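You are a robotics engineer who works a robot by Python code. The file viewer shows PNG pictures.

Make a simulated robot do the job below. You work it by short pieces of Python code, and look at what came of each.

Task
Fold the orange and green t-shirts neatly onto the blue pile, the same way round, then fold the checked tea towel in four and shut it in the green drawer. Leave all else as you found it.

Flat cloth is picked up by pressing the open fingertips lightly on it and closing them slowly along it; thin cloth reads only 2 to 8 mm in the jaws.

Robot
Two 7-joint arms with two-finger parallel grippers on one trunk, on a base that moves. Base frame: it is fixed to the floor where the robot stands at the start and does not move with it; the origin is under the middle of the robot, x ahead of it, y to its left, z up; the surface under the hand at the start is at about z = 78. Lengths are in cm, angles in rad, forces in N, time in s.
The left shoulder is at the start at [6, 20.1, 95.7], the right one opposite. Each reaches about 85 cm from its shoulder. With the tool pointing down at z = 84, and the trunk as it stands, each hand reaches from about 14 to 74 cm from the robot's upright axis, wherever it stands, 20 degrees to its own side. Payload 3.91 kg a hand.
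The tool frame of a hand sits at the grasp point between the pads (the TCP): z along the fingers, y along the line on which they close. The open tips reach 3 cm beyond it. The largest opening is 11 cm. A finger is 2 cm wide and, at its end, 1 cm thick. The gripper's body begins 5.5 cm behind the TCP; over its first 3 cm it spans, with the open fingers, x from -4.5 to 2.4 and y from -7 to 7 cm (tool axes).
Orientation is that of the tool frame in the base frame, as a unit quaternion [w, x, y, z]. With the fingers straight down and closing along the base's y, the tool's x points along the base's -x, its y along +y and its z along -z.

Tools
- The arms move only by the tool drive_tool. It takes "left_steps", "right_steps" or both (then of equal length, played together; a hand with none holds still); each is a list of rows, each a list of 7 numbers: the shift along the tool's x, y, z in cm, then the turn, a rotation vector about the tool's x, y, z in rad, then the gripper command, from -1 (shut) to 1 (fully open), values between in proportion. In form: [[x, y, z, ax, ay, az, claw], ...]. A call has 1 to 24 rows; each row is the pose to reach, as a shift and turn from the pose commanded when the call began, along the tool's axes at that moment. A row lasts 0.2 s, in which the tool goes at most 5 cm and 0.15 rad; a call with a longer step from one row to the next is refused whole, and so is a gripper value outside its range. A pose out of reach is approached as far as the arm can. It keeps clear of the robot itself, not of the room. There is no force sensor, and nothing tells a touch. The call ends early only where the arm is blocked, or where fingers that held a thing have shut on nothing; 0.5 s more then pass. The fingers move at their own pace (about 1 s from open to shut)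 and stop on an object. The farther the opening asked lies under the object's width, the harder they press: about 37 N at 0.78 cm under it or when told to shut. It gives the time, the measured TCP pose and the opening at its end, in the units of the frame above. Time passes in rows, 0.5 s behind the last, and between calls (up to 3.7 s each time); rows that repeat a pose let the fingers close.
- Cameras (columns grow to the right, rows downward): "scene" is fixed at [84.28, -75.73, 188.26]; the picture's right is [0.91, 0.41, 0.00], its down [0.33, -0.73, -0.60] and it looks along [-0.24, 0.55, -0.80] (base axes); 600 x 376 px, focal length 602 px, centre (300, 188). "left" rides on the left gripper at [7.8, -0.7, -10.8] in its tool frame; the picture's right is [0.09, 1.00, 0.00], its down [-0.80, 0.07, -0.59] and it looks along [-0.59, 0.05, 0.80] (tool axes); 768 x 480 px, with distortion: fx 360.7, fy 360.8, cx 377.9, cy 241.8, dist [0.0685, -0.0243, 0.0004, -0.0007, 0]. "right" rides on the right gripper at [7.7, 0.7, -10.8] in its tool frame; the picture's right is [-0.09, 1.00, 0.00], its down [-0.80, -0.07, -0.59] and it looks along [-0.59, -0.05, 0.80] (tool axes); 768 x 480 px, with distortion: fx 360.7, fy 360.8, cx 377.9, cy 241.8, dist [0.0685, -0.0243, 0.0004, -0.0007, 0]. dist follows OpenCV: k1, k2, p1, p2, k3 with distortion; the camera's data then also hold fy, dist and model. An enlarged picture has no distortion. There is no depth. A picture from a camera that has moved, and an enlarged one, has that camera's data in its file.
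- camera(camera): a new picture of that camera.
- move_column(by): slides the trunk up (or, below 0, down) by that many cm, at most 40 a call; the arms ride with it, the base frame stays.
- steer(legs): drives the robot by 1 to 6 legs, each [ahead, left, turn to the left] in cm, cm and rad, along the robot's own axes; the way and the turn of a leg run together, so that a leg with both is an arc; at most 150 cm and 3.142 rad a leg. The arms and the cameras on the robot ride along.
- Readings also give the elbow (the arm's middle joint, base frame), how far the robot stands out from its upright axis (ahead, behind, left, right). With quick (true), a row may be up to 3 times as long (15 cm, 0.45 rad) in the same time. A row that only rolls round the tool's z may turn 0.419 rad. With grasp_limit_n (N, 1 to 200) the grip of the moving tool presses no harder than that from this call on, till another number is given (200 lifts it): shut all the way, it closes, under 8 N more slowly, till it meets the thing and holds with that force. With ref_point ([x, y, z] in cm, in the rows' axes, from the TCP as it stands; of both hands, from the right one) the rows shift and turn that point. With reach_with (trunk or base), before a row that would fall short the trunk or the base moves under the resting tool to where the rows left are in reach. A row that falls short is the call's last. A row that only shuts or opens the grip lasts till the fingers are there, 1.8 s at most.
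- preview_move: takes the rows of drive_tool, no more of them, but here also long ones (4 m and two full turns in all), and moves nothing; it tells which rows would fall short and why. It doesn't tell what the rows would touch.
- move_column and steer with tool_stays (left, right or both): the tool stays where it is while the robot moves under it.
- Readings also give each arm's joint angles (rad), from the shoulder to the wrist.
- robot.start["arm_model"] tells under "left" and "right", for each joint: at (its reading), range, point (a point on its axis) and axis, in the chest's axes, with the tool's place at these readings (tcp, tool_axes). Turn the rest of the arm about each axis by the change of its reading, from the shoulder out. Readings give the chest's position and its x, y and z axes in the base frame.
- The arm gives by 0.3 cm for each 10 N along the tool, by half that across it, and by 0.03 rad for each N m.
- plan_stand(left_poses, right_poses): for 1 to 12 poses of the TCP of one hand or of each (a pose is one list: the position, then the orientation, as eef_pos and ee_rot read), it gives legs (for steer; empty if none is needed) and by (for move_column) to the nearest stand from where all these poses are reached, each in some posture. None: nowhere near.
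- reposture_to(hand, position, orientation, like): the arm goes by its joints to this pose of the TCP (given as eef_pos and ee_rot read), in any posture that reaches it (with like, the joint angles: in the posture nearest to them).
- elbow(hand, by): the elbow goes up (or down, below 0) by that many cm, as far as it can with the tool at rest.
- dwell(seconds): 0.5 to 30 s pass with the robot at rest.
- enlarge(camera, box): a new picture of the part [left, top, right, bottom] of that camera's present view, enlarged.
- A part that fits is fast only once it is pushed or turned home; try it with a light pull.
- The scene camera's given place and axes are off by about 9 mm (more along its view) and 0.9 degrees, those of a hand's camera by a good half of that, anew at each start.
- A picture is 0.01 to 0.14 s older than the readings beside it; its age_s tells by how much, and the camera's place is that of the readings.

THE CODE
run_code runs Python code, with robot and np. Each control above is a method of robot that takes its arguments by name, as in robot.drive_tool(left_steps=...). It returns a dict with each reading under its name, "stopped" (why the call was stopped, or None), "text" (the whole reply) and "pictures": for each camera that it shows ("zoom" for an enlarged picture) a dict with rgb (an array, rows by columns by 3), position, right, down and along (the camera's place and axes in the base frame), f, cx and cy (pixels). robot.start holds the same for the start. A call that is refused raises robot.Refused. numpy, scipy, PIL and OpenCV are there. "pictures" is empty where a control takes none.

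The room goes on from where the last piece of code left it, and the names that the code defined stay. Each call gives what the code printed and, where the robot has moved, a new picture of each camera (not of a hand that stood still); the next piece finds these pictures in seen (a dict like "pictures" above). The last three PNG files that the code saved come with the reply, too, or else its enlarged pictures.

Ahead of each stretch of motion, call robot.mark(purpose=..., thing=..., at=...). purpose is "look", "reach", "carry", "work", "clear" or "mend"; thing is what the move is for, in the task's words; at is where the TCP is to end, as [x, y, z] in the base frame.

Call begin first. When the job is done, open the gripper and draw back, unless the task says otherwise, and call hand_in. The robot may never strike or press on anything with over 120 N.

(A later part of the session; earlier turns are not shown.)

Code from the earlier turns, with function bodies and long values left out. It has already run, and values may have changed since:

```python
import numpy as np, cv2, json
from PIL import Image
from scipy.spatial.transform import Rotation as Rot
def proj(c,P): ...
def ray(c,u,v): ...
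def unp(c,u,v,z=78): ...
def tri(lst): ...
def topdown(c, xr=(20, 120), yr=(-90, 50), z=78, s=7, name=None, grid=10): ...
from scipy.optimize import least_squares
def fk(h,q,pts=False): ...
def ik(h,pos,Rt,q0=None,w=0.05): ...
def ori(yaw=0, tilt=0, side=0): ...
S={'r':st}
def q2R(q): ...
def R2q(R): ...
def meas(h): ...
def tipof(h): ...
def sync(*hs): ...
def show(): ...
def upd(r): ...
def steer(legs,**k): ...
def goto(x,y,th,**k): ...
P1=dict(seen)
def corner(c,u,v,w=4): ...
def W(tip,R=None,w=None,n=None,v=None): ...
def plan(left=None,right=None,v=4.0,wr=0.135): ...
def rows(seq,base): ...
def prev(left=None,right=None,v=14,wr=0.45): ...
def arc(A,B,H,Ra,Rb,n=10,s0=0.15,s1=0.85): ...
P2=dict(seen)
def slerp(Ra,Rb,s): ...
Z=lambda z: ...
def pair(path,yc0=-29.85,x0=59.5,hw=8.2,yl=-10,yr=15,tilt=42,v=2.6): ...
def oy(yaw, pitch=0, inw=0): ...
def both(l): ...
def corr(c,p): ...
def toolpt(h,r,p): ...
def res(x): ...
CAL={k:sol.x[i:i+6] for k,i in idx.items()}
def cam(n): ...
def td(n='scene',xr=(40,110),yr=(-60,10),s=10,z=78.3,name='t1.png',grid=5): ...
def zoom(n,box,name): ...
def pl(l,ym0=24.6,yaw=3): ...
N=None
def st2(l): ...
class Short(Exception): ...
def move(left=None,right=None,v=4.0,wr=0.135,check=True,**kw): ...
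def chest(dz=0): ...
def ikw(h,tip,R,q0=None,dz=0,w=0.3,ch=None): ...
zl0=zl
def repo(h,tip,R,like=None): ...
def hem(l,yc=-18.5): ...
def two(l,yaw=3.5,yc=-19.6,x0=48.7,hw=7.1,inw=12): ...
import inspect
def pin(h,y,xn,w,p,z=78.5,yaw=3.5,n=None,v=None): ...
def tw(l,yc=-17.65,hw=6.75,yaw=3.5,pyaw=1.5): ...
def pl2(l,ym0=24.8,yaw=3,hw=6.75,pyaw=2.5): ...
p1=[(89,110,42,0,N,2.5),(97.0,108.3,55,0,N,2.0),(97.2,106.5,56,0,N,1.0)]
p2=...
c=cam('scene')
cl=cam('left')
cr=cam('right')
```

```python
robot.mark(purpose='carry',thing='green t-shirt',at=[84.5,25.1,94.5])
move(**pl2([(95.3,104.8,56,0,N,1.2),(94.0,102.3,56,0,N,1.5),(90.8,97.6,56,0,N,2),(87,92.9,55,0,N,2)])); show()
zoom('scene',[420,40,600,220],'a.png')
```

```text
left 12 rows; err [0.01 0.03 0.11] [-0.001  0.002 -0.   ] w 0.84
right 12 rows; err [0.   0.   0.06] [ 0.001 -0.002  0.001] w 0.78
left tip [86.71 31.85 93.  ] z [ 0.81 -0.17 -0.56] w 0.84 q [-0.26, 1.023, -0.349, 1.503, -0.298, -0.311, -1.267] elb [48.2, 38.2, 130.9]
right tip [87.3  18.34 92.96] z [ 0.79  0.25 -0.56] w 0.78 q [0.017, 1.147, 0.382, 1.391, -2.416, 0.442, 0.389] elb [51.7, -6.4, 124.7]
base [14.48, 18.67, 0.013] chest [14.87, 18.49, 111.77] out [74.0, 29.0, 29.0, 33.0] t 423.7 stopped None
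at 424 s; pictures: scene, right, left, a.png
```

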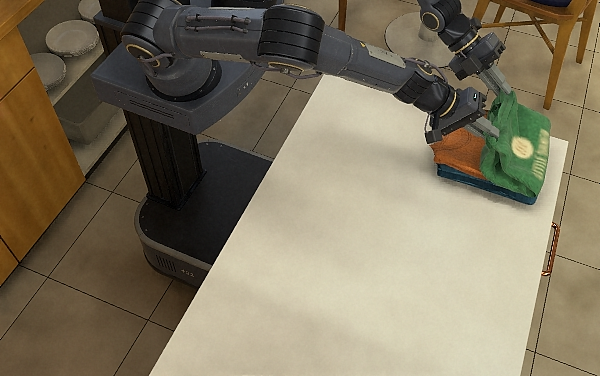

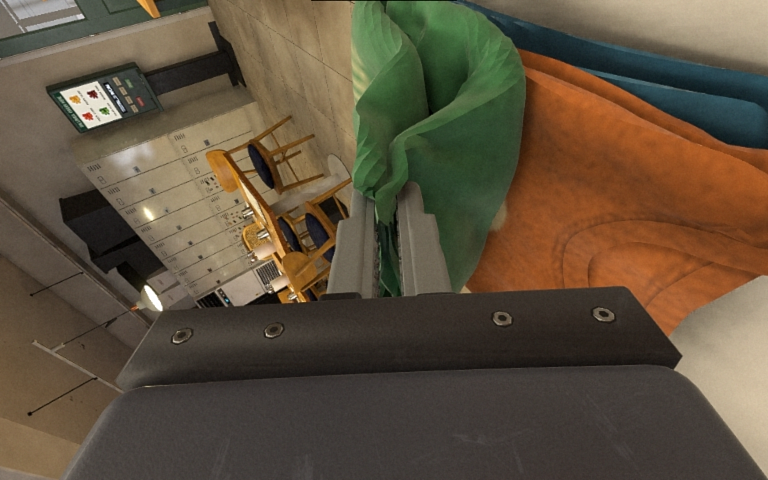

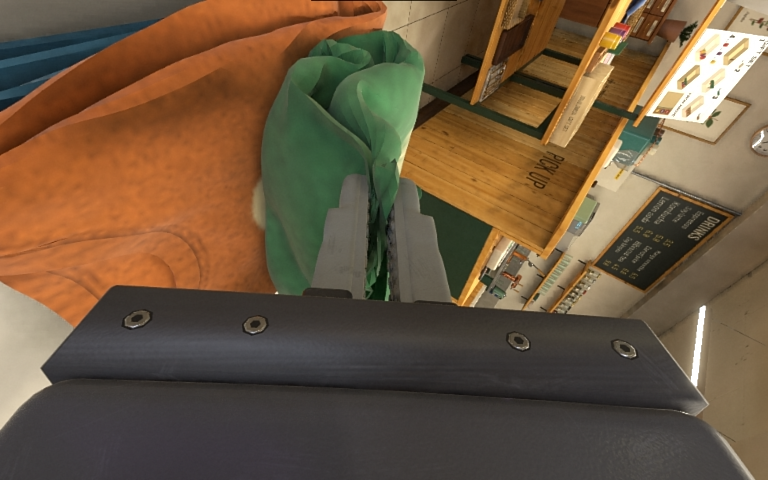

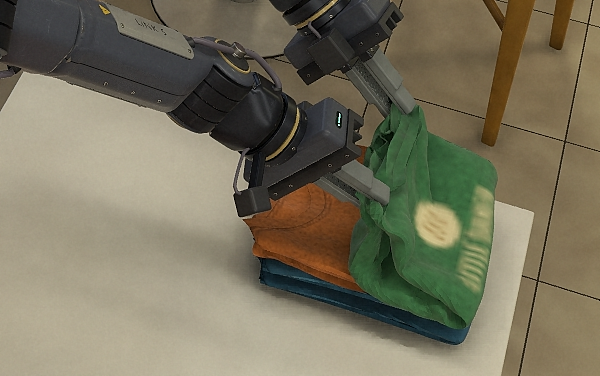

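```python
cz=zoom('scene',[420,40,600,220],'a.png')
for nm,u,v,zs in (('gR',468,326,(84,85,86)),('gL',495,160,(86,87,88)),('blueR',462,343,(79,80))):
    print(nm,[np.round(unp(cz,u,v,z),1) for z in zs])
cl=cam('left'); print(tri([(cz,495,162),(cl,415,40)]))
td('scene',(68,108),(5,45),16,86.5,'t1.png',5)
```

```text
gR [array([100. ,  14.6,  84. ]), array([99.9, 13.7, 85. ]), array([99.7, 12.8, 86. ])]
gL [array([97.8, 36.9, 86. ]), array([97.6, 35.8, 87. ]), array([97.5, 34.7, 88. ])]
blueR [array([100.6,  16.4,  79. ]), array([100.5,  15.5,  80. ])]
(array([97.47192057, 34.59637892, 87.63043106]), [np.float64(0.19843713398634474), np.float64(0.1984371339863609)])
at 424 s; pictures: a.png, t1.png
```

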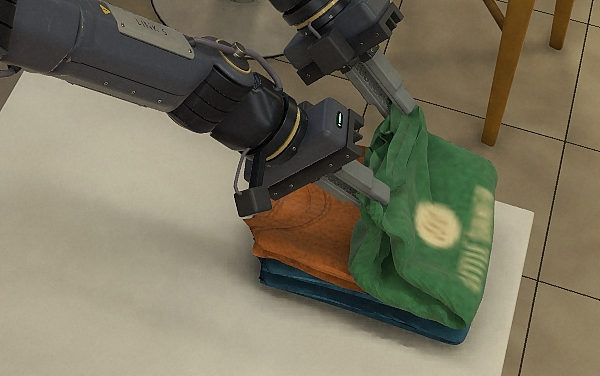

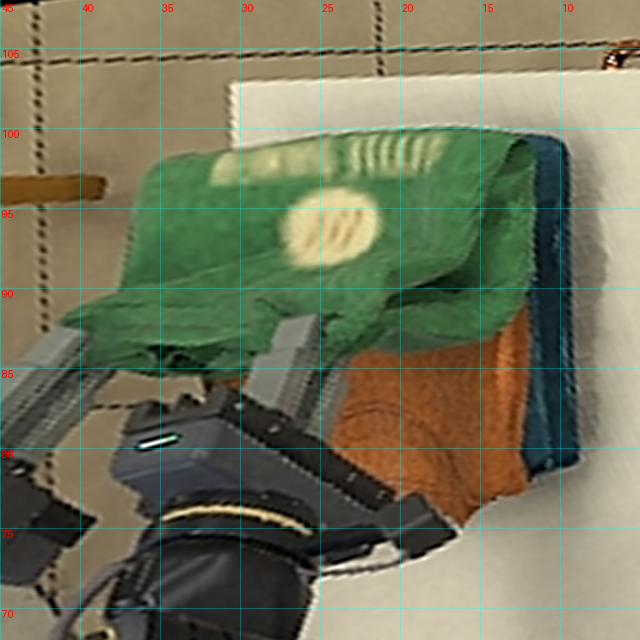

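```python
robot.mark(purpose='carry',thing='green t-shirt',at=[78.5,25.2,87.7])
move(**pl2([(84,89.8,54,0,N,2),(81.0,88.2,54,0,N,1.5),(80.6,86.2,54,0,N,1.2)],ym0=25.1)); show()
cz=zoom('scene',[420,40,600,220],'a.png')
```

```text
left 8 rows; err [-0.02 -0.02  0.1 ] [-0.002 -0.002 -0.003] w 0.84
right 8 rows; err [-0.06  0.03 -0.01] [-0.001 -0.002  0.001] w 0.78
left tip [80.29 31.84 86.3 ] z [ 0.8  -0.17 -0.57] w 0.84 q [-0.267, 1.105, -0.384, 1.709, -0.201, -0.579, -1.337] elb [49.4, 36.8, 128.8]
right tip [80.84 18.41 86.19] z [ 0.78  0.25 -0.57] w 0.78 q [0.14, 1.25, 0.476, 1.599, -2.707, 0.667, 0.567] elb [52.7, -9.0, 120.3]
base [14.48, 18.67, 0.013] chest [14.85, 18.48, 111.78] out [67.0, 29.0, 29.0, 36.0] t 426.2 stopped None
at 426 s; pictures: scene, right, left, a.png
```

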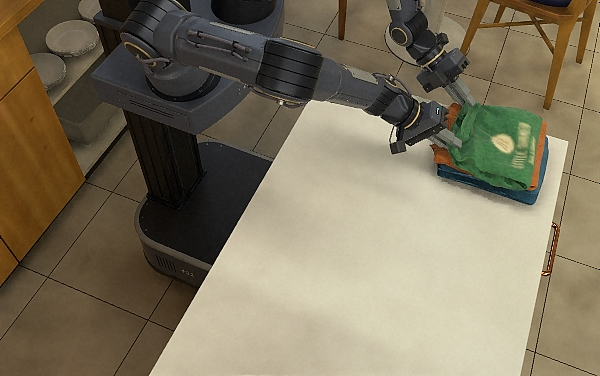

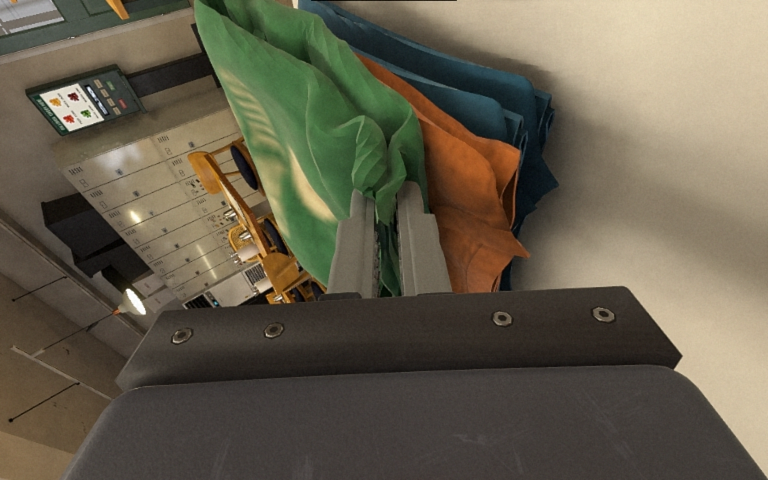

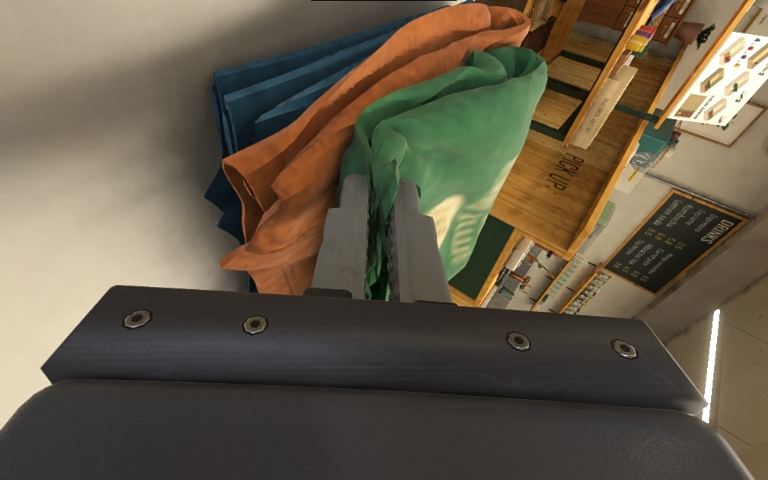

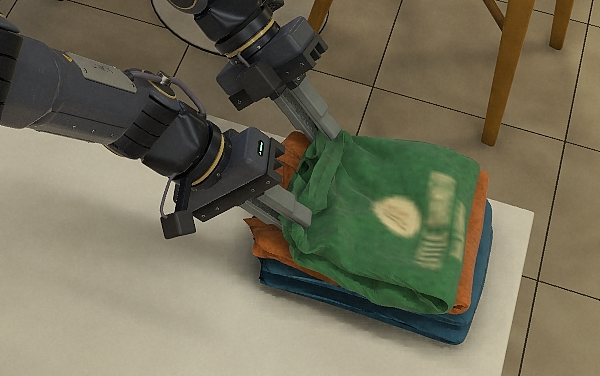

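```python
robot.mark(purpose='clear',thing='green t-shirt',at=[70,25,92])
a=pl2([(80.7,85.7,54,0,1,N),(80.9,86.0,54,2.2,3,N),(77,85.6,54,2.2,N,1.0),(73.5,85.6,54,2.2,N,1.2),(71,91,45,2.2,N,3)],ym0=25.1)
print(prev(**a))
try: move(**a)
except Short as e: print(e)
show()
cz=zoom('scene',[420,40,600,220],'a.png')
```

```text
every row is in reach
None
left 14 rows; err [-0.07 -0.06  0.13] [ 0.001 -0.004 -0.   ] w 2.22
right 14 rows; err [ 0.04 -0.    0.05] [-0.001  0.004 -0.001] w 2.19
left tip [70.64 31.43 91.13] z [ 0.7  -0.17 -0.69] w 2.22 q [-0.405, 0.827, -0.421, 2.042, -0.176, -0.452, -1.342] elb [43.1, 37.7, 136.7]
right tip [71.32 17.99 91.04] z [ 0.68  0.24 -0.69] w 2.19 q [0.101, 0.99, 0.515, 1.923, -2.379, 0.691, 0.499] elb [49.1, -10.2, 128.3]
base [14.48, 18.67, 0.013] chest [14.8, 18.49, 111.78] out [58.0, 29.0, 29.0, 36.0] t 429.8 stopped None
at 430 s; pictures: scene, right, left, a.png
```

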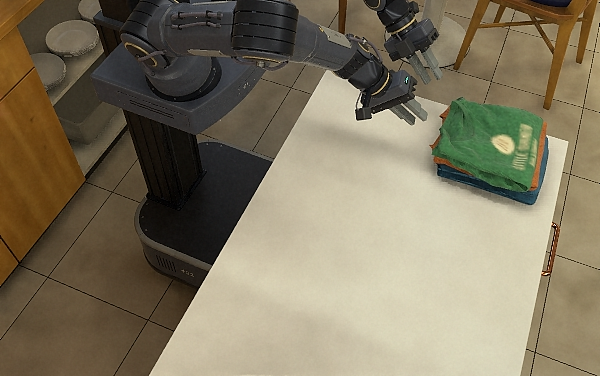

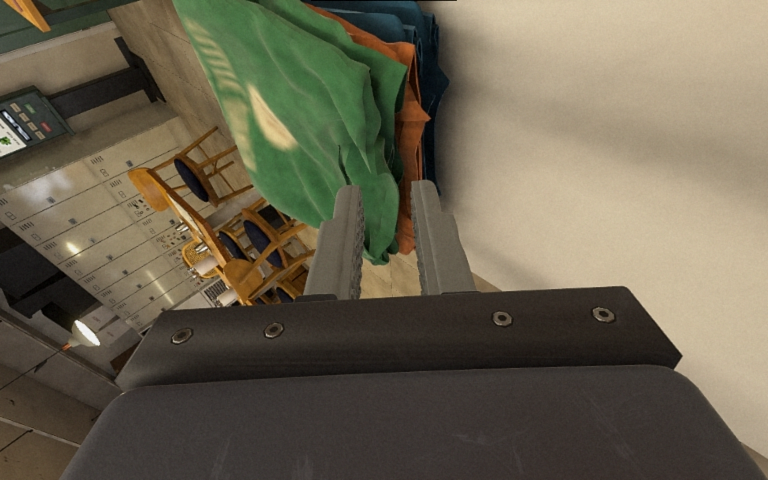

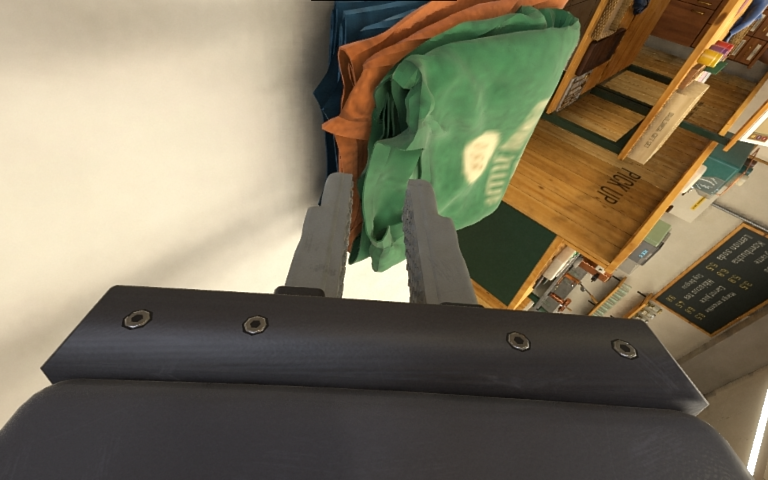

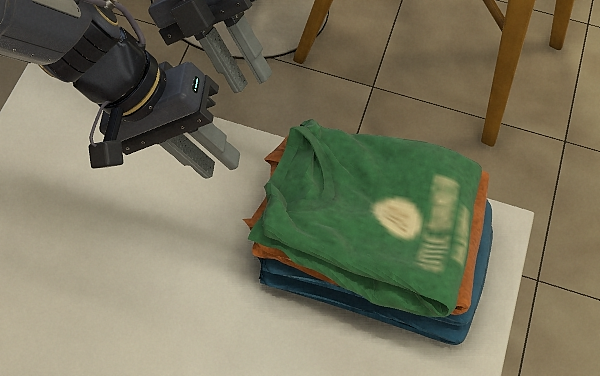

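```python
cz=zoom('scene',[425,90,555,210],'a.png')
czl=zoom('left',[300,0,600,290],'b.png')
czr=zoom('right',[160,0,460,290],'c.png')
```

```text
at 430 s; pictures: a.png, b.png, c.png
```

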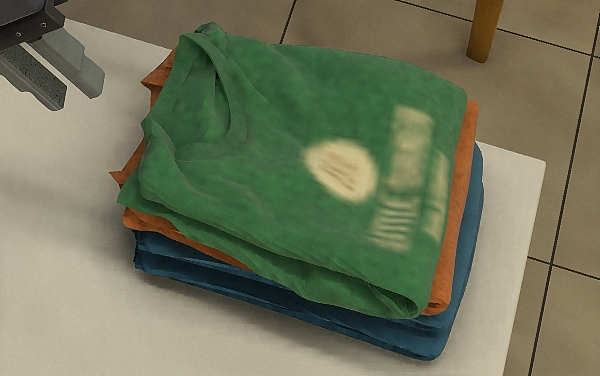

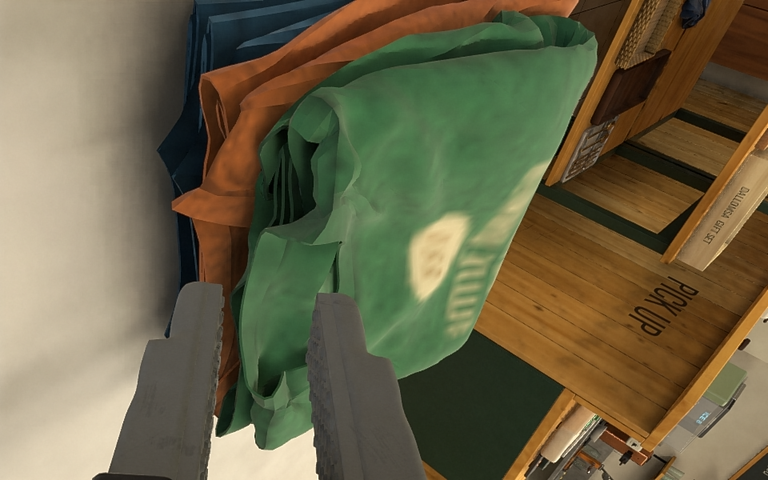

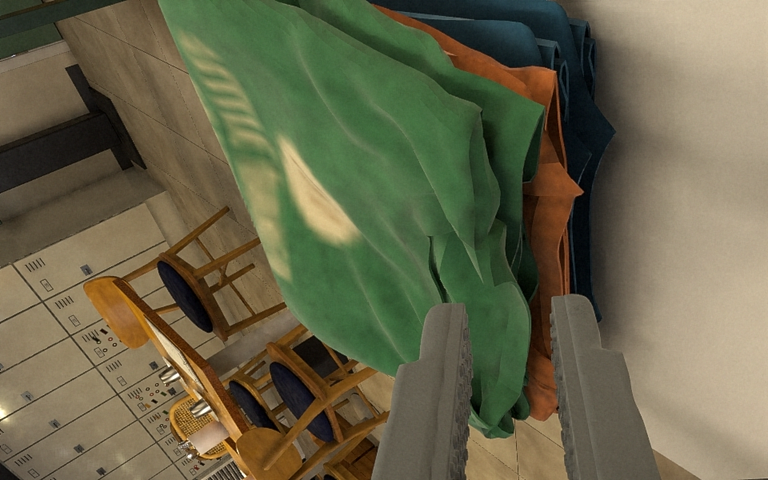

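```python
def T(l):
    p,e=tri(l); return np.round(p,1),np.round(e,2)
print('L shoulder top',T([(cz,210,24),(czl,335,92)]))
print('L collar tip',T([(cz,181,37),(czl,266,228)]))
print('R collar tip',T([(cz,141,124),(czr,482,283)]))
print('R shoulder',T([(cz,141,190),(czr,480,106)]))
print('R hem corner',T([(cz,118,201),(czr,543,105)]))
print('orange R collar',T([(cz,109,172),(czr,583,193)]))
print('orange L collar',T([(cz,139,82),(czl,172,206)]))
print('far L',T([(cz,466,95),(czl,597,42)]))
print('logo',T([(cz,340,170),(czl,440,255)]),T([(cz,340,170),(czr,318,195)]))
td('scene',(68,108),(5,45),16,87,'t1.png',5)
```

```text
L shoulder top (array([77.7, 34.2, 86.2]), array([0.25, 0.25]))
L collar tip (array([75.6, 30.5, 86.7]), array([0.51, 0.51]))
R collar tip (array([75.8, 20.8, 87.5]), array([0.12, 0.12]))
R shoulder (array([77.5, 15.8, 85.8]), array([0.33, 0.33]))
R hem corner (array([76.2, 15.9, 84. ]), array([0.19, 0.19]))
orange R collar (array([74.8, 18.9, 83.3]), array([0.15, 0.15]))
orange L collar (array([74.1, 29.5, 82.5]), array([0.11, 0.11]))
far L (array([96.5, 33.8, 87.3]), array([0.09, 0.09]))
logo (array([89.9, 23.6, 86.4]), array([0.12, 0.12])) (array([89.9, 23.9, 85.9]), array([0.11, 0.11]))
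at 430 s; pictures: t1.png
```

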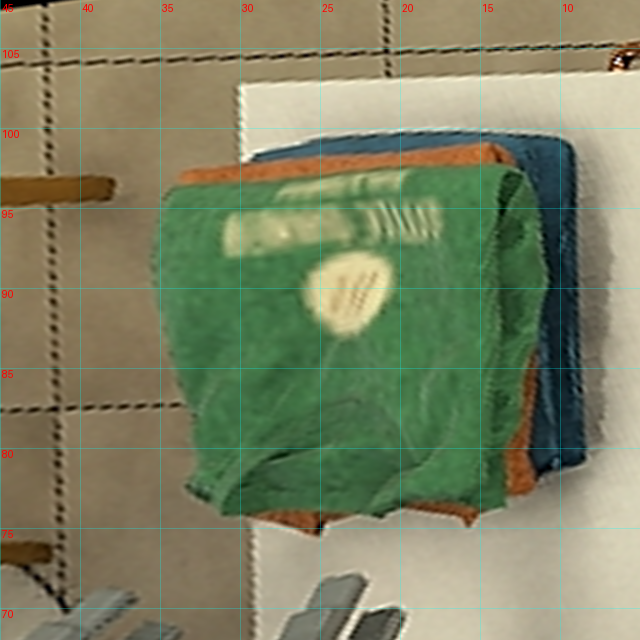

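```python
import os,time
print(os.getcwd(),sorted([(f,int(time.time()-os.path.getmtime(f))) for f in os.listdir('.') if f.endswith('.png')],key=lambda a:a[1]))
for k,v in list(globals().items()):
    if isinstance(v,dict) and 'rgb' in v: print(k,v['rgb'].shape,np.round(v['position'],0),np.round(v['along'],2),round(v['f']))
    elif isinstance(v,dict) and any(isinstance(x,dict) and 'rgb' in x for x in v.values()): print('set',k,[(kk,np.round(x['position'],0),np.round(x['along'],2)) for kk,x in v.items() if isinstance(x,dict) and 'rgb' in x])
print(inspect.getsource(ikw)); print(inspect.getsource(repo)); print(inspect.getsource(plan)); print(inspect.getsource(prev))
print(robot.start['arm_model']['right'])
```

```text
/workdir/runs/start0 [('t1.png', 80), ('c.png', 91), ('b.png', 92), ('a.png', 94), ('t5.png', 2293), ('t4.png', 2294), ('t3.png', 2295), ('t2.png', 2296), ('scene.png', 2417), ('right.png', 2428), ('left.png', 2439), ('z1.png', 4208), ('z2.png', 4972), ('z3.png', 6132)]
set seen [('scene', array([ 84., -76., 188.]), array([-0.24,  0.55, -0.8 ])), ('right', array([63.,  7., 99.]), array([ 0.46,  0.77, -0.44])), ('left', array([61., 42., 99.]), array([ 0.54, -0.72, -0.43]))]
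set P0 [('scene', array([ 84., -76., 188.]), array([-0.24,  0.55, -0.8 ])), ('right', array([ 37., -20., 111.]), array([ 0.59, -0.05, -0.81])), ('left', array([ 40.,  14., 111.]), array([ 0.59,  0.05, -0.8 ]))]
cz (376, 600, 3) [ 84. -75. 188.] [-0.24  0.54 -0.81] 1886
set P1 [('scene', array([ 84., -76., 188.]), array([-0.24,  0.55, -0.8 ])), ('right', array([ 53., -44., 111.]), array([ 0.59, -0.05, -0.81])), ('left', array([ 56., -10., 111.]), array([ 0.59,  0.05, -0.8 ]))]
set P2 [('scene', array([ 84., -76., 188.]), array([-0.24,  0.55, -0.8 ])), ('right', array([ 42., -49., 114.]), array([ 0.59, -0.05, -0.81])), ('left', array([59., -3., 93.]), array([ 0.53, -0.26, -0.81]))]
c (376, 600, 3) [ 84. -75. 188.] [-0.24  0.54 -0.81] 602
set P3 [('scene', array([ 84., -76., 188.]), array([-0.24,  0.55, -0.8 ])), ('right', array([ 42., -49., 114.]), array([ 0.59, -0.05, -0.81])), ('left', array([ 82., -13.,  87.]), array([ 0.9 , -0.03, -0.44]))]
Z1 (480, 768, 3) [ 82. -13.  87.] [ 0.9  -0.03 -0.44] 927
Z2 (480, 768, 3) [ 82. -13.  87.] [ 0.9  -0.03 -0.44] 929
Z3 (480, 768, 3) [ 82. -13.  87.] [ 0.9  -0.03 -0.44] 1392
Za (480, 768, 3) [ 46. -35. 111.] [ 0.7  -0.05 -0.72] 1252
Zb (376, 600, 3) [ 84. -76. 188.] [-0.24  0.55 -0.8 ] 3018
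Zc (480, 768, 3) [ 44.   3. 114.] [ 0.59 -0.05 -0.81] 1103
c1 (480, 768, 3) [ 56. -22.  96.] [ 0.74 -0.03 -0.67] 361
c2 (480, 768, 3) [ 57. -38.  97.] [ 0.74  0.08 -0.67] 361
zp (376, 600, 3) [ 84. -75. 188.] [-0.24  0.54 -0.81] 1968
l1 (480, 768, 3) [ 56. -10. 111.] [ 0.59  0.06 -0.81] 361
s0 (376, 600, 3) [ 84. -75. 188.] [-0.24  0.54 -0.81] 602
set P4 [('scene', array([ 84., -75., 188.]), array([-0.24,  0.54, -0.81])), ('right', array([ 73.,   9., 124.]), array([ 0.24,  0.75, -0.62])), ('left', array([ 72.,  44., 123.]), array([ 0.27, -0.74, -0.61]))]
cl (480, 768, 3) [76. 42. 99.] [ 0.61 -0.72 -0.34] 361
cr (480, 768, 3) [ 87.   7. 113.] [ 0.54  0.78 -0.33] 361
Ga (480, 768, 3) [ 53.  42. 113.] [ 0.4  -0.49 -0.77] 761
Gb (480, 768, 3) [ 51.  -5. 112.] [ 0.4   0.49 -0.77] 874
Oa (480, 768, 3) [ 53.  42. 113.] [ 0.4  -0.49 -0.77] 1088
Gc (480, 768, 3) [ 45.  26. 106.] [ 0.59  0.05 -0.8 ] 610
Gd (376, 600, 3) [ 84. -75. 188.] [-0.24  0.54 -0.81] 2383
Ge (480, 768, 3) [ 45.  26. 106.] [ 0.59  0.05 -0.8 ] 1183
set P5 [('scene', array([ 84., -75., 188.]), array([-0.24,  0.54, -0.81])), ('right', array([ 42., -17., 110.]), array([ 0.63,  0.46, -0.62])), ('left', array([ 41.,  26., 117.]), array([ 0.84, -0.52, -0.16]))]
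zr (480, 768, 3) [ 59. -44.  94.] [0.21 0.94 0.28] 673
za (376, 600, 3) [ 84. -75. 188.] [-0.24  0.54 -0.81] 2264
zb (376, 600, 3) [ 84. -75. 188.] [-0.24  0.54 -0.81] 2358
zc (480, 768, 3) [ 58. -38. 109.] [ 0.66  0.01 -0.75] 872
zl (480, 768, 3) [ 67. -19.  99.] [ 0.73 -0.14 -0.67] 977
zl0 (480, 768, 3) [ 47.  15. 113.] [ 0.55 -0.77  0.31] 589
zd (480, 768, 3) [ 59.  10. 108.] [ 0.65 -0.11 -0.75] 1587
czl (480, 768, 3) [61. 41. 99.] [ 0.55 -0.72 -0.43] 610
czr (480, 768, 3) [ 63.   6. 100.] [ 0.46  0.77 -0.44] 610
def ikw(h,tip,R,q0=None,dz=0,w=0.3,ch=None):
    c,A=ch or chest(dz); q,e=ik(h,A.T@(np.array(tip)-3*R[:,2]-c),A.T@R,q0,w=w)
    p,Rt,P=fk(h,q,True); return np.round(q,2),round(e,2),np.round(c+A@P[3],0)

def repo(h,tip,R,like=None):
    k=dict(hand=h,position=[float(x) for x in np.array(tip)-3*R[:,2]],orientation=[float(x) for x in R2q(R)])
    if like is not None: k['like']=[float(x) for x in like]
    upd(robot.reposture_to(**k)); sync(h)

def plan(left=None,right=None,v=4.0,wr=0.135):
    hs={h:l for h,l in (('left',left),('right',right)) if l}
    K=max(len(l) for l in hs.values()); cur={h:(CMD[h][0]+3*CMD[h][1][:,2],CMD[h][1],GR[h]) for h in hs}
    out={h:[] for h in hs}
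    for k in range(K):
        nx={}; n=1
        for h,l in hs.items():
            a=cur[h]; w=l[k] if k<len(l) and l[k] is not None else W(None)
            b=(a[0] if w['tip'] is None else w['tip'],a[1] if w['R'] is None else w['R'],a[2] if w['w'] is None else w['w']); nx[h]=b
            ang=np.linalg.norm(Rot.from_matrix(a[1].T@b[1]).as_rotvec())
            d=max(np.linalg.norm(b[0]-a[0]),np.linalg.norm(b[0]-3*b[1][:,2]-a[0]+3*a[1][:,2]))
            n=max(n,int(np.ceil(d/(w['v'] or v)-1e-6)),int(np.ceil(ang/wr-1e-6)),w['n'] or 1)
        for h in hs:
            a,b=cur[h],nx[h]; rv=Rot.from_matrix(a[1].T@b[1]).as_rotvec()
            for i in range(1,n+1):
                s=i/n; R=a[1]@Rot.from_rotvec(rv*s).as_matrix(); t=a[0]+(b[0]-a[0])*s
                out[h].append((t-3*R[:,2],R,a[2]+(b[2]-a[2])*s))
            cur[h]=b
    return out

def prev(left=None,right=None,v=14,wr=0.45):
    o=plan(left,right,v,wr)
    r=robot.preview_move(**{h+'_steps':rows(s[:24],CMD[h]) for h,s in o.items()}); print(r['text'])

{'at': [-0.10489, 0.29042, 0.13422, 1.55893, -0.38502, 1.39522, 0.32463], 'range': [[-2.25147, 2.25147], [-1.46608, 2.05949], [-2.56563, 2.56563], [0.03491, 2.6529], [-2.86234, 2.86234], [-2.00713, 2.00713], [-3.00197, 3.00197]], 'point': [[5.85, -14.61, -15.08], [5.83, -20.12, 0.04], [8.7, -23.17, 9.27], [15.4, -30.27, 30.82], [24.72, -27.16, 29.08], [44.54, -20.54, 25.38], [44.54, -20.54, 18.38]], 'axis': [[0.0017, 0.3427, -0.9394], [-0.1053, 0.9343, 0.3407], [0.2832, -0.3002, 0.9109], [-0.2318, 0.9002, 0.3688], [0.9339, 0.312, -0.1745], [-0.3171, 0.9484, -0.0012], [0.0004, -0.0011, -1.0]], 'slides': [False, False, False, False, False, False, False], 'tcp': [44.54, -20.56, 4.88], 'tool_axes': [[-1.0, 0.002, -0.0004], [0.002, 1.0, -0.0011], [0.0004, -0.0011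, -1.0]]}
at 430 s; pictures: none, as the robot has not moved
```

```python
Image.fromarray(zl0['rgb']).save('a.png')
Image.fromarray(P2['right']['rgb']).save('b.png')
Image.fromarray(P1['right']['rgb']).save('c.png')
```

```text
at 430 s; pictures: a.png, b.png, c.png
```

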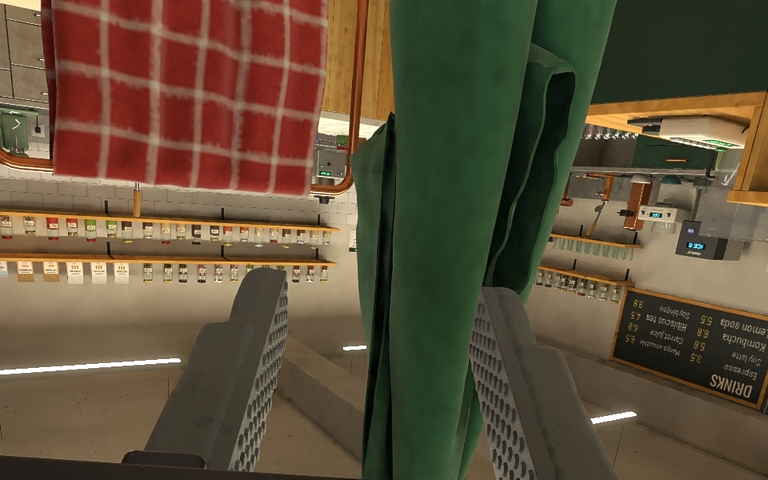

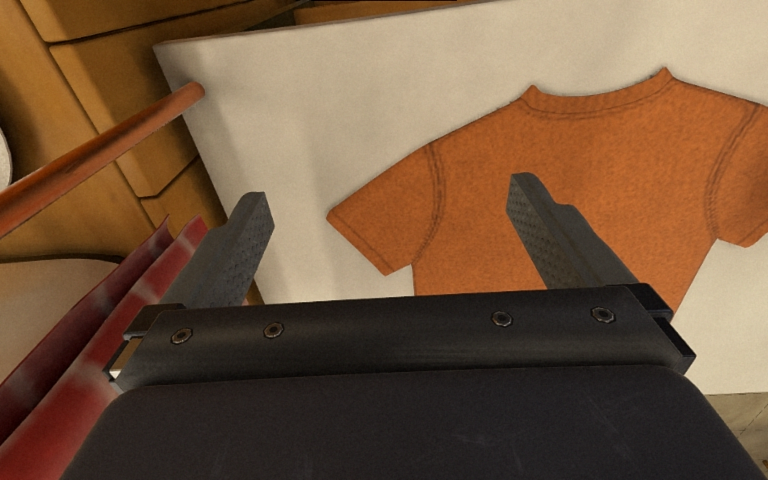

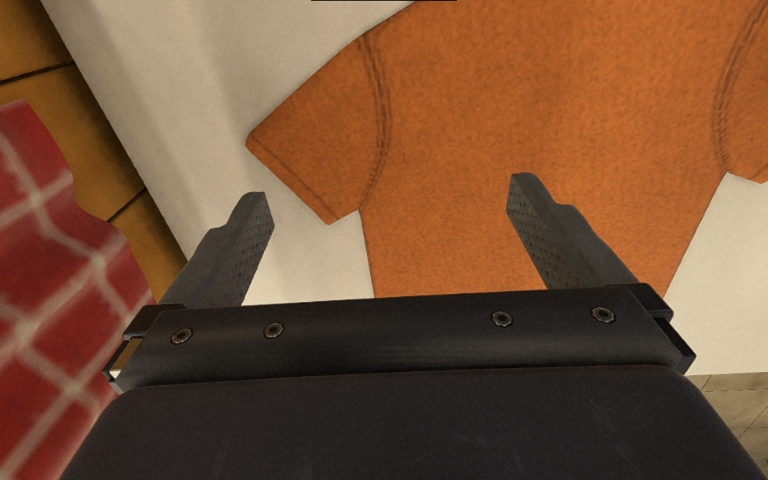

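```python
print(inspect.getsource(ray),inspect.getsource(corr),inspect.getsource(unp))
def ony(c,u,v,y):
    d=ray(c,u,v); o=np.array(c['position']); return np.round(o+d*(y-o[1])/d[1],1)
for u,v in ((55,174),(310,195),(20,165),(335,190),(355,130),(363,10)): print(u,v,ony(zl0,u,v,-66))
p2=corr(P2['right'],CAL['right']); p1=corr(P1['right'],CAL['right'])
print('post foot',unp(p2,197,90,78.1))
print('near flap corner',tri([(p2,200,217),(p1,25,99)]))
print('far flap',[ony(p2,170,214,y) for y in (-67,-68,-69)])
```

```text
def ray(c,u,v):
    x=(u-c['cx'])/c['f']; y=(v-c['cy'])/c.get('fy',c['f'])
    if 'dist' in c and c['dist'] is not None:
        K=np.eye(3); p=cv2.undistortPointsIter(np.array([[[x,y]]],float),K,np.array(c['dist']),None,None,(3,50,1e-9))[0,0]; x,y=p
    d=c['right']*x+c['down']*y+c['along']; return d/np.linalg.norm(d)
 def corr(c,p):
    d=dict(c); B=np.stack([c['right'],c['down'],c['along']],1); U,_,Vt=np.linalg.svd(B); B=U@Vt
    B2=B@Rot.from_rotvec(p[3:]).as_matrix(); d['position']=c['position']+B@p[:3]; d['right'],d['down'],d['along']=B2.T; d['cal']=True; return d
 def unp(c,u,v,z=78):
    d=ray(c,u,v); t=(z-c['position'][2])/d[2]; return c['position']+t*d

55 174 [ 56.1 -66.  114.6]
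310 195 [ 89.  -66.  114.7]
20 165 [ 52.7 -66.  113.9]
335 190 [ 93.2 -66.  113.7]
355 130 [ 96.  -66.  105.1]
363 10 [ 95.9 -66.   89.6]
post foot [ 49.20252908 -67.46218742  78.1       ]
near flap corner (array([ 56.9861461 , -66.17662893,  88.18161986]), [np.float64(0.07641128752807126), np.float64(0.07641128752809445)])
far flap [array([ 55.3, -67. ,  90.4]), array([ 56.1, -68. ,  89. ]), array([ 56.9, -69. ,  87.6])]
at 430 s; pictures: none, as the robot has not moved
```

```python
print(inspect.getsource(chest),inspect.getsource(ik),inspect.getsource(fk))
print(S['r'].keys())
def chat(bx,by,bt,z):
    c,A=chest(); b=S['r']['robot x, y, heading']; Rz=Rot.from_euler('z',bt-b[2]).as_matrix()
    c2=np.array([bx,by,0])+Rz@(c-np.array([b[0],b[1],0])); c2[2]=z; return c2,Rz@A
ch=chat(15.5,-37,0.02,114.3)
for a in (0,15,30):
  for x,z,p in ((79.5,114.8,0),(81.2,114.8,0),(81.2,114.8,4),(76,122,8)):
    print('R',a,x,z,p,ikw('right',[x,-67,z],oy(90,p,-a),[0.1,0.9,0.6,0.6,-0.7,1.5,-1.2],ch=ch))
for a in (30,50,70):
  for x in (58,53):
    print('L',a,x,ikw('left',[x,-66.5,114.3],oy(-90,0,a),[-0.4,0.8,-0.1,1.3,-0.3,0.7,-1.1],ch=ch))
```

```text
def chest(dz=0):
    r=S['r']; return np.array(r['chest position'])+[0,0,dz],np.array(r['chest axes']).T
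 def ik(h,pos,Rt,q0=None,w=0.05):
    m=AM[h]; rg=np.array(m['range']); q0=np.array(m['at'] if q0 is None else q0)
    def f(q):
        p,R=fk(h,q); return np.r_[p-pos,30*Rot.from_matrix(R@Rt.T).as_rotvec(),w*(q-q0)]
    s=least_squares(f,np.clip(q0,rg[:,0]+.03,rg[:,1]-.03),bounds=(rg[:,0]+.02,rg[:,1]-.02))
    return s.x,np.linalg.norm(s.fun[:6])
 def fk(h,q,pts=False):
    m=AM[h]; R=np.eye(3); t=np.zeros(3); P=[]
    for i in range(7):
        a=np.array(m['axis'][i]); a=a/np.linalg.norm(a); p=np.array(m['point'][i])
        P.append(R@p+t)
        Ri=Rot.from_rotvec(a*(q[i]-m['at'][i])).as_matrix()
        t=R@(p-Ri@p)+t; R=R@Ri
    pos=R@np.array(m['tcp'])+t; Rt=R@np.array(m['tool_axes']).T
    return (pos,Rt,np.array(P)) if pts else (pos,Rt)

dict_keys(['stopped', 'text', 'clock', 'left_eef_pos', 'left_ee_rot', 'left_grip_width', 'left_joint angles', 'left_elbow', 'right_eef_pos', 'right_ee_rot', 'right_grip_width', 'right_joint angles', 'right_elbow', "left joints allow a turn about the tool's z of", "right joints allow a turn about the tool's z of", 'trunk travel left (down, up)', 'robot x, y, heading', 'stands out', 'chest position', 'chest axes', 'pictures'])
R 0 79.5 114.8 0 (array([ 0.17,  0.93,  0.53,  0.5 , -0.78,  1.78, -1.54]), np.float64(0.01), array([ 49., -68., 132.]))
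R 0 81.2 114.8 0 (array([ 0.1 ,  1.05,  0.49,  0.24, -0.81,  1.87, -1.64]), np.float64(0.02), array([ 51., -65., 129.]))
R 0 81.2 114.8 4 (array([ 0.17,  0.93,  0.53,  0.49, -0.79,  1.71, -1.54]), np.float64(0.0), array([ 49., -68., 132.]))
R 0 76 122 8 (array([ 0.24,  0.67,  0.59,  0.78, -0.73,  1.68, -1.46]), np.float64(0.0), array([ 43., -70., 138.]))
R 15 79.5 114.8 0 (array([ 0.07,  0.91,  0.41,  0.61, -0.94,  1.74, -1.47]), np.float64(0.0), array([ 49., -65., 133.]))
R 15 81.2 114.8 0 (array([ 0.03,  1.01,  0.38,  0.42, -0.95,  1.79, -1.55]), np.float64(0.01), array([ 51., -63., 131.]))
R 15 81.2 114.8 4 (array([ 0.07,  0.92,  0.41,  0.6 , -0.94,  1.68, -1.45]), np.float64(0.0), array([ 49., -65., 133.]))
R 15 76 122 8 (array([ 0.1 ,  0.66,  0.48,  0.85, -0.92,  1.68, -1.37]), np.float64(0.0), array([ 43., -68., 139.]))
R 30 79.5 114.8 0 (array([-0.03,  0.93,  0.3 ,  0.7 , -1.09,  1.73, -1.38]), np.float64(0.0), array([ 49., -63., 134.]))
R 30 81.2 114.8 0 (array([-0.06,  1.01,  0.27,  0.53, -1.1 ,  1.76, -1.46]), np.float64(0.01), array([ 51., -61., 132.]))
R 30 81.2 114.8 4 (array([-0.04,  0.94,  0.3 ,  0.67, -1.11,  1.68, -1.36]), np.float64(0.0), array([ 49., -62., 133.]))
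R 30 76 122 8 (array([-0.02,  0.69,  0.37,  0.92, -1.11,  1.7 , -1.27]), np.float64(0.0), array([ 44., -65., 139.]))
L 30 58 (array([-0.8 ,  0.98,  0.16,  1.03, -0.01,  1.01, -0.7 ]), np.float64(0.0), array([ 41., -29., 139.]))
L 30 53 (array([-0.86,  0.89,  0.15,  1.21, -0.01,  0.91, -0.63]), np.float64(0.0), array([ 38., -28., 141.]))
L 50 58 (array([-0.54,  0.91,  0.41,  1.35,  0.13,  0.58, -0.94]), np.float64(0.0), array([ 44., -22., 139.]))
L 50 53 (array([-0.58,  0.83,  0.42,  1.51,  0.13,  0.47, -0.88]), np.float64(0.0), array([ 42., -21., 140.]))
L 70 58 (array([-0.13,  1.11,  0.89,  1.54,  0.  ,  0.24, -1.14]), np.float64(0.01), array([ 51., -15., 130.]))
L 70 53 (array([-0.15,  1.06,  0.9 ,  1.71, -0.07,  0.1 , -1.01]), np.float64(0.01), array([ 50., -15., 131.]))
at 430 s; pictures: none, as the robot has not moved
```

```python
print(S['r']['trunk travel left (down, up)'])
robot.mark(purpose='reach',thing='checked tea towel',at=[58,-50,118])
upd(robot.move_column(by=2.5)); sync()
L=[W([64,24,104],oy(-90,25,30),3.0),W([57,5,117],oy(-90,0,62),3.4)]
Rr=[W([72,7,108],oy(90,28,0),3.0),W([75,-6.3,123],oy(90,8,-20),3.4)]
prev(left=L,right=Rr)
move(left=L,right=Rr,v=4.5); show()
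```

```text
[-56.2, 2.8]
every row is in reach
left 11 rows; err [0.06 0.07 0.03] [ 0.002  0.004 -0.002] w 3.45
right 11 rows; err [-0.09  0.    0.01] [ 0.001 -0.004  0.001] w 3.3
left tip [ 57.05   5.07 117.03] z [-0.   -0.88 -0.47] w 3.45 q [0.218, 0.737, 0.949, 1.77, 0.131, 0.525, -1.21] elb [42.2, 52.2, 136.1]
right tip [ 74.92  -6.29 123.01] z [ 0.13 -0.34 -0.93] w 3.3 q [-0.045, 0.705, 0.475, 0.846, -1.014, 1.751, -1.257] elb [42.8, -9.2, 138.8]
base [14.48, 18.67, 0.013] chest [14.81, 18.47, 114.25] out [65.0, 29.0, 41.0, 36.0] t 434.4 stopped None
at 434 s; pictures: scene, right, left
```

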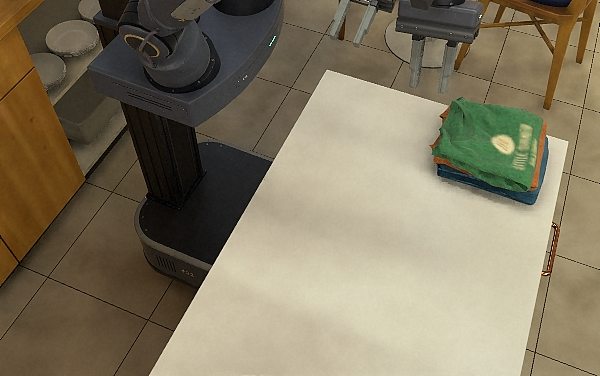

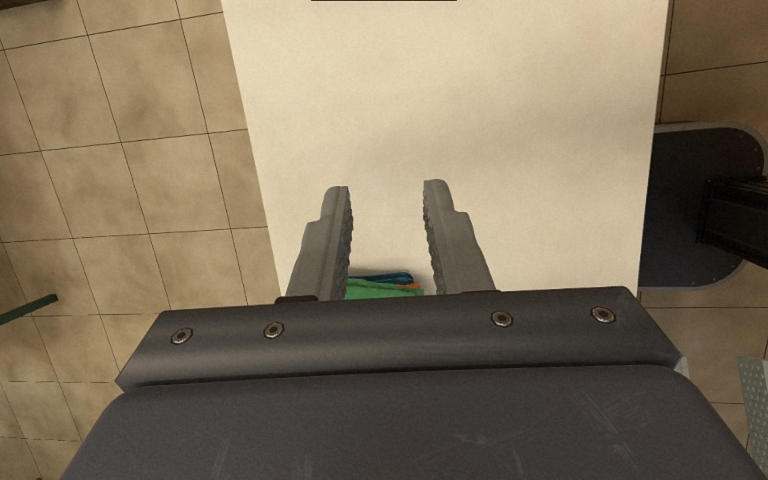

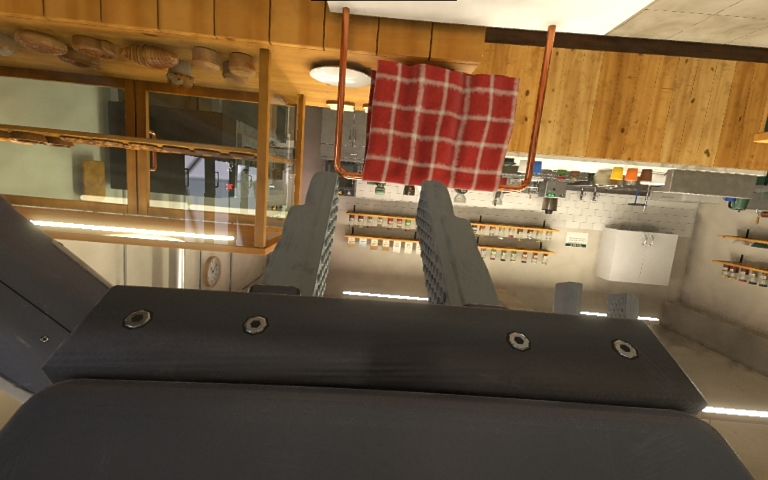

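```python
A1=zoom('left',[290,0,590,220],'a.png'); A1f=cam('left')
Image.open('a.png').rotate(180).save('b.png')
for u,v in ((262,50),(262,248),(282,235),(485,42),(345,10),(552,27)):
    print(u,v,[ony(A1f,u,v,y) for y in (-67,-75,-85)])
print(unp(A1f,345,9,78.1),unp(A1f,552,26,78.1))
```

```text
262 50 [array([ 31.9, -67. ,  88.6]), array([ 29.7, -75. ,  86. ]), array([ 26.9, -85. ,  82.8])]
262 248 [array([ 33. , -67. , 133.1]), array([ 30.9, -75. , 134.5]), array([ 28.3, -85. , 136.4])]
282 235 [array([ 37.6, -67. , 129.5]), array([ 35.9, -75. , 130.7]), array([ 33.8, -85. , 132.1])]
485 42 [array([ 81.5, -67. ,  82.2]), array([ 83.8, -75. ,  79. ]), array([ 86.6, -85. ,  75.1])]
345 10 [array([ 49.6, -67. ,  78.7]), array([ 49. , -75. ,  75.2]), array([ 48.3, -85. ,  70.9])]
552 27 [array([ 96.1, -67. ,  77.9]), array([ 99.8, -75. ,  74.4]), array([104.3, -85. ,  70. ])]
[ 49.54227329 -67.83845454  78.1       ] [ 95.71084031 -66.15664985  78.1       ]
at 434 s; pictures: a.png, b.png
```

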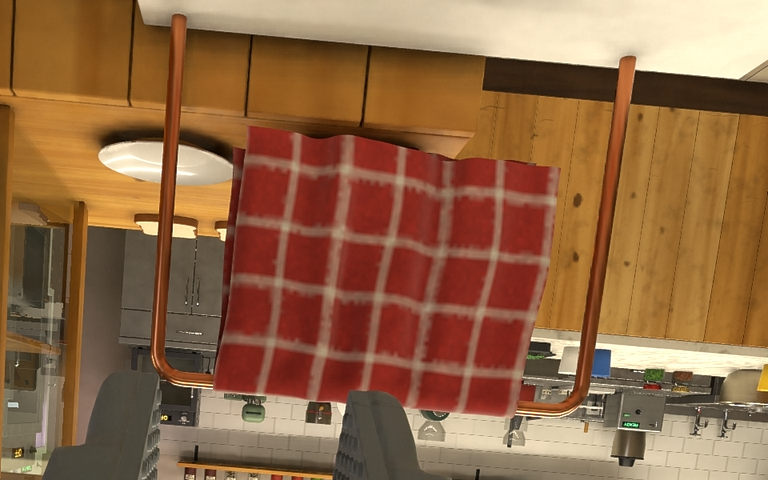

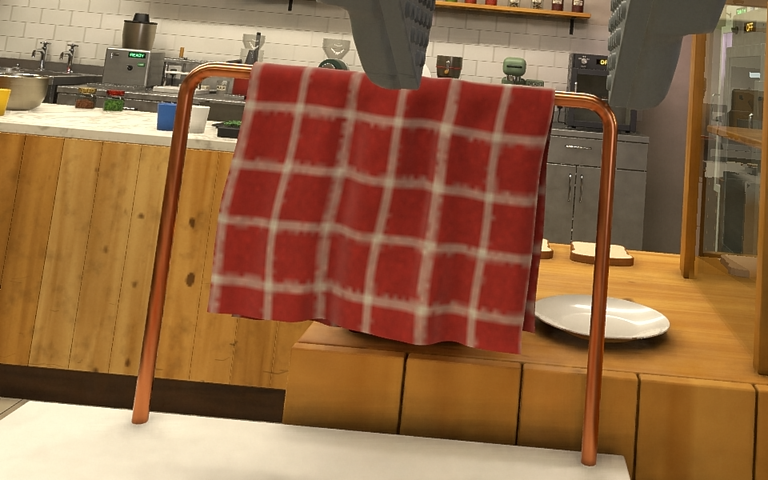

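```python
robot.mark(purpose='reach',thing='checked tea towel',at=[58,-46.5,118.4])
goto(14.2,0,0.02) if False else None
bx,by,bt=S['r']['robot x, y, heading']
goto(15.2,-35.5,0.02); sync(); show()
```

```text
left tip [ 58.26 -48.42 117.04] z [ 0.01 -0.88 -0.47] w 3.45 q [0.218, 0.737, 0.949, 1.77, 0.131, 0.525, -1.21] elb [42.9, -1.5, 136.1]
right tip [ 76.27 -59.54 123.02] z [ 0.14 -0.34 -0.93] w 3.3 q [-0.045, 0.705, 0.475, 0.846, -1.012, 1.751, -1.257] elb [44.2, -62.9, 138.8]
base [15.49, -35.56, 0.029] chest [15.88, -35.5, 114.25] out [65.0, 29.0, 41.0, 36.0] t 437.6 stopped None
at 438 s; pictures: scene, right, left
```

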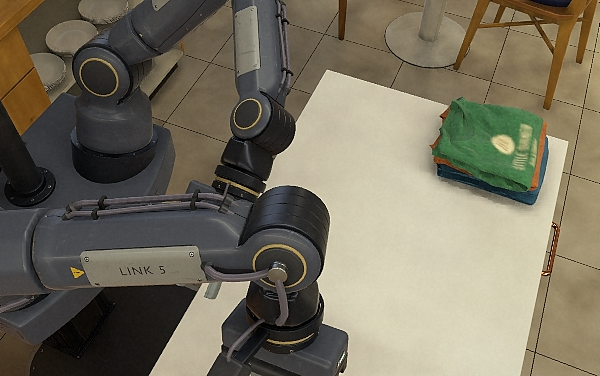

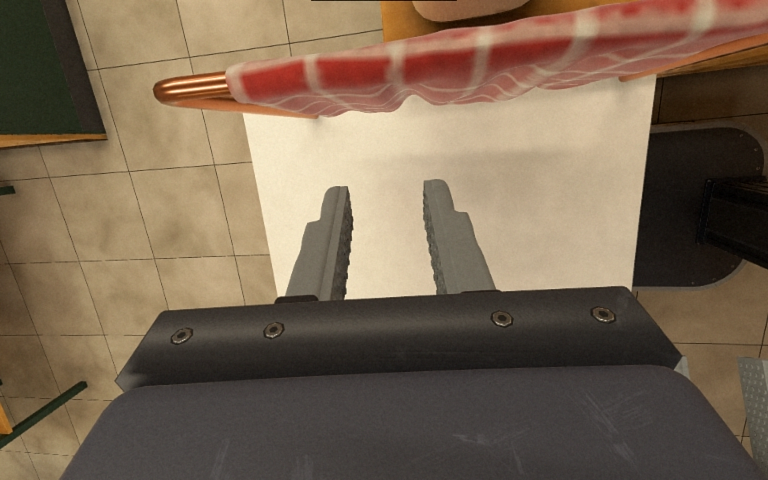

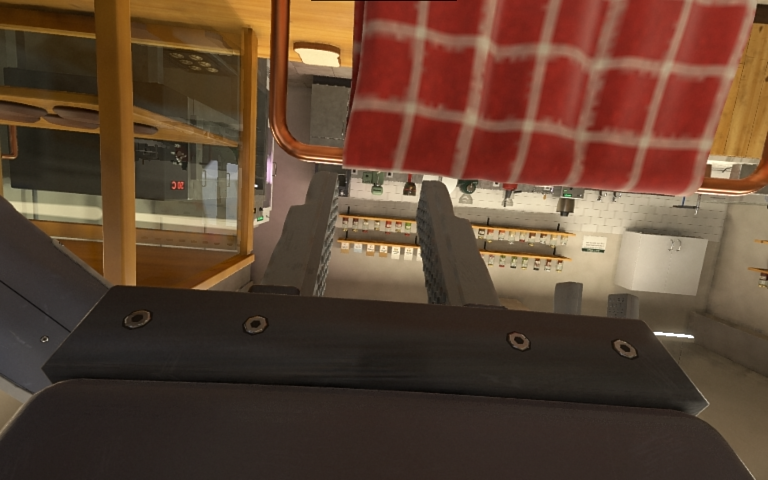

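```python
Bl=cam('left'); Br=cam('right')
B1=zoom('left',[260,90,420,190],'a.png')
B2=zoom('left',[630,130,768,216],'b.png')
B3=zoom('right',[140,30,340,155],'c.png')
```

```text
at 438 s; pictures: a.png, b.png, c.png
```

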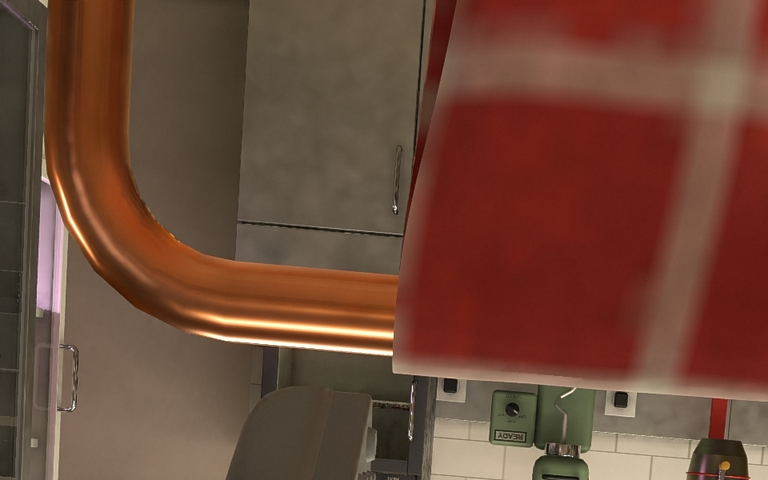

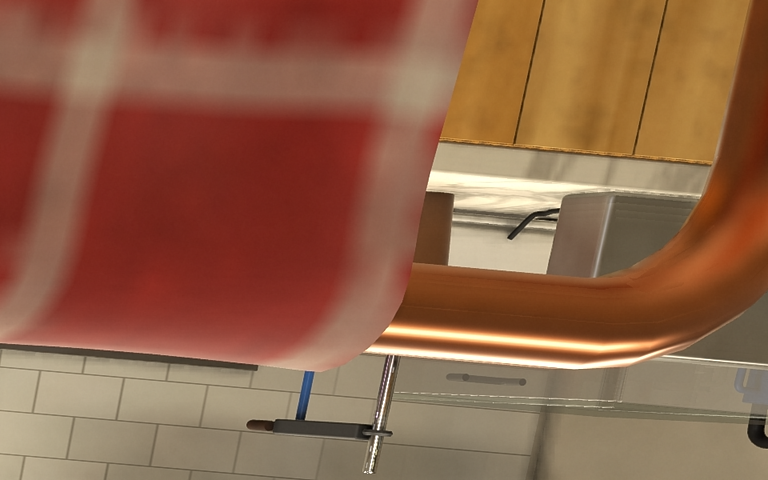

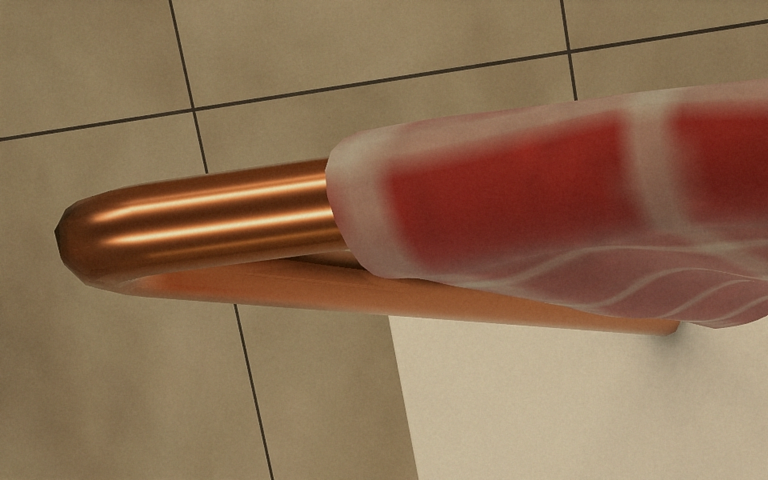

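```python
obs=[(B1,250,262,1),(B1,250,343,1),(B1,390,274,1),(B1,390,355,1),(B2,440,265,1),(B2,430,358,1),(B2,570,277,1),(B2,560,368,1),(B3,220,172,1),(B3,235,265,1),(B3,320,159,1),(B3,335,251,1)]
def dl(c,u,v,p):
    a=np.array([70,p[0],p[1]]); e=np.array([1,p[2],0]); e=e/np.linalg.norm(e); d=ray(c,u,v); n=np.cross(e,d); n/=np.linalg.norm(n)
    return abs((a-c['position'])@n)
def res(p): return [dl(c,u,v,p)-p[3] for c,u,v,_ in obs]+[(p[2]-0.025)*10]
s=least_squares(res,[-67,113.6,0.025,0.8]); print(s.x,np.round(s.fun,2)); RAIL=s.x
ry=lambda x:RAIL[0]+RAIL[2]*(x-70)
print('near edge top',ony(B1,393,372,ry(56)),ony(B1,393,315,ry(56)+1))
print('far edge',ony(B2,345,363,ry(89)),unp(B3,327,185,114.6))
print('towel top',ony(B1,600,385,ry(60)),ony(B2,100,347,ry(85)))
# towel ridge centre from above
for u,v1,v2 in ((400,41,None),(580,14,None)): print(unp(Br,u,v1,113.7))
print('post feet',unp(Br,313,116,78.1),unp(Br,625,78,78.1))
print('post near',[ony(B1,u,60,ry(49.5)) for u in (48,131)])
```

```text
[-6.68131393e+01  1.14060012e+02  1.87956984e-02  7.65776573e-01] [ 0.05 -0.07  0.05 -0.07 -0.05  0.07 -0.06  0.06  0.    0.03  0.01 -0.02
 -0.06]
near edge top [ 55.6 -67.1 115.1] [ 55.6 -66.1 114.1]
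far edge [ 88.7 -66.5 115.1] [ 87.97025981 -66.73527208 114.6       ]
towel top [ 59.6 -67.  115. ] [ 84.3 -66.5 115.2]
[ 76.21866849 -68.07159072 113.7       ]
[ 65.9120277  -68.30308746 113.7       ]
post feet [ 94.84151883 -65.97548344  78.1       ] [ 48.75204777 -67.5148026   78.1       ]
post near [array([ 48.8, -67.2, 109.9]), array([ 50.4, -67.2, 109.7])]
at 438 s; pictures: none, as the robot has not moved
```

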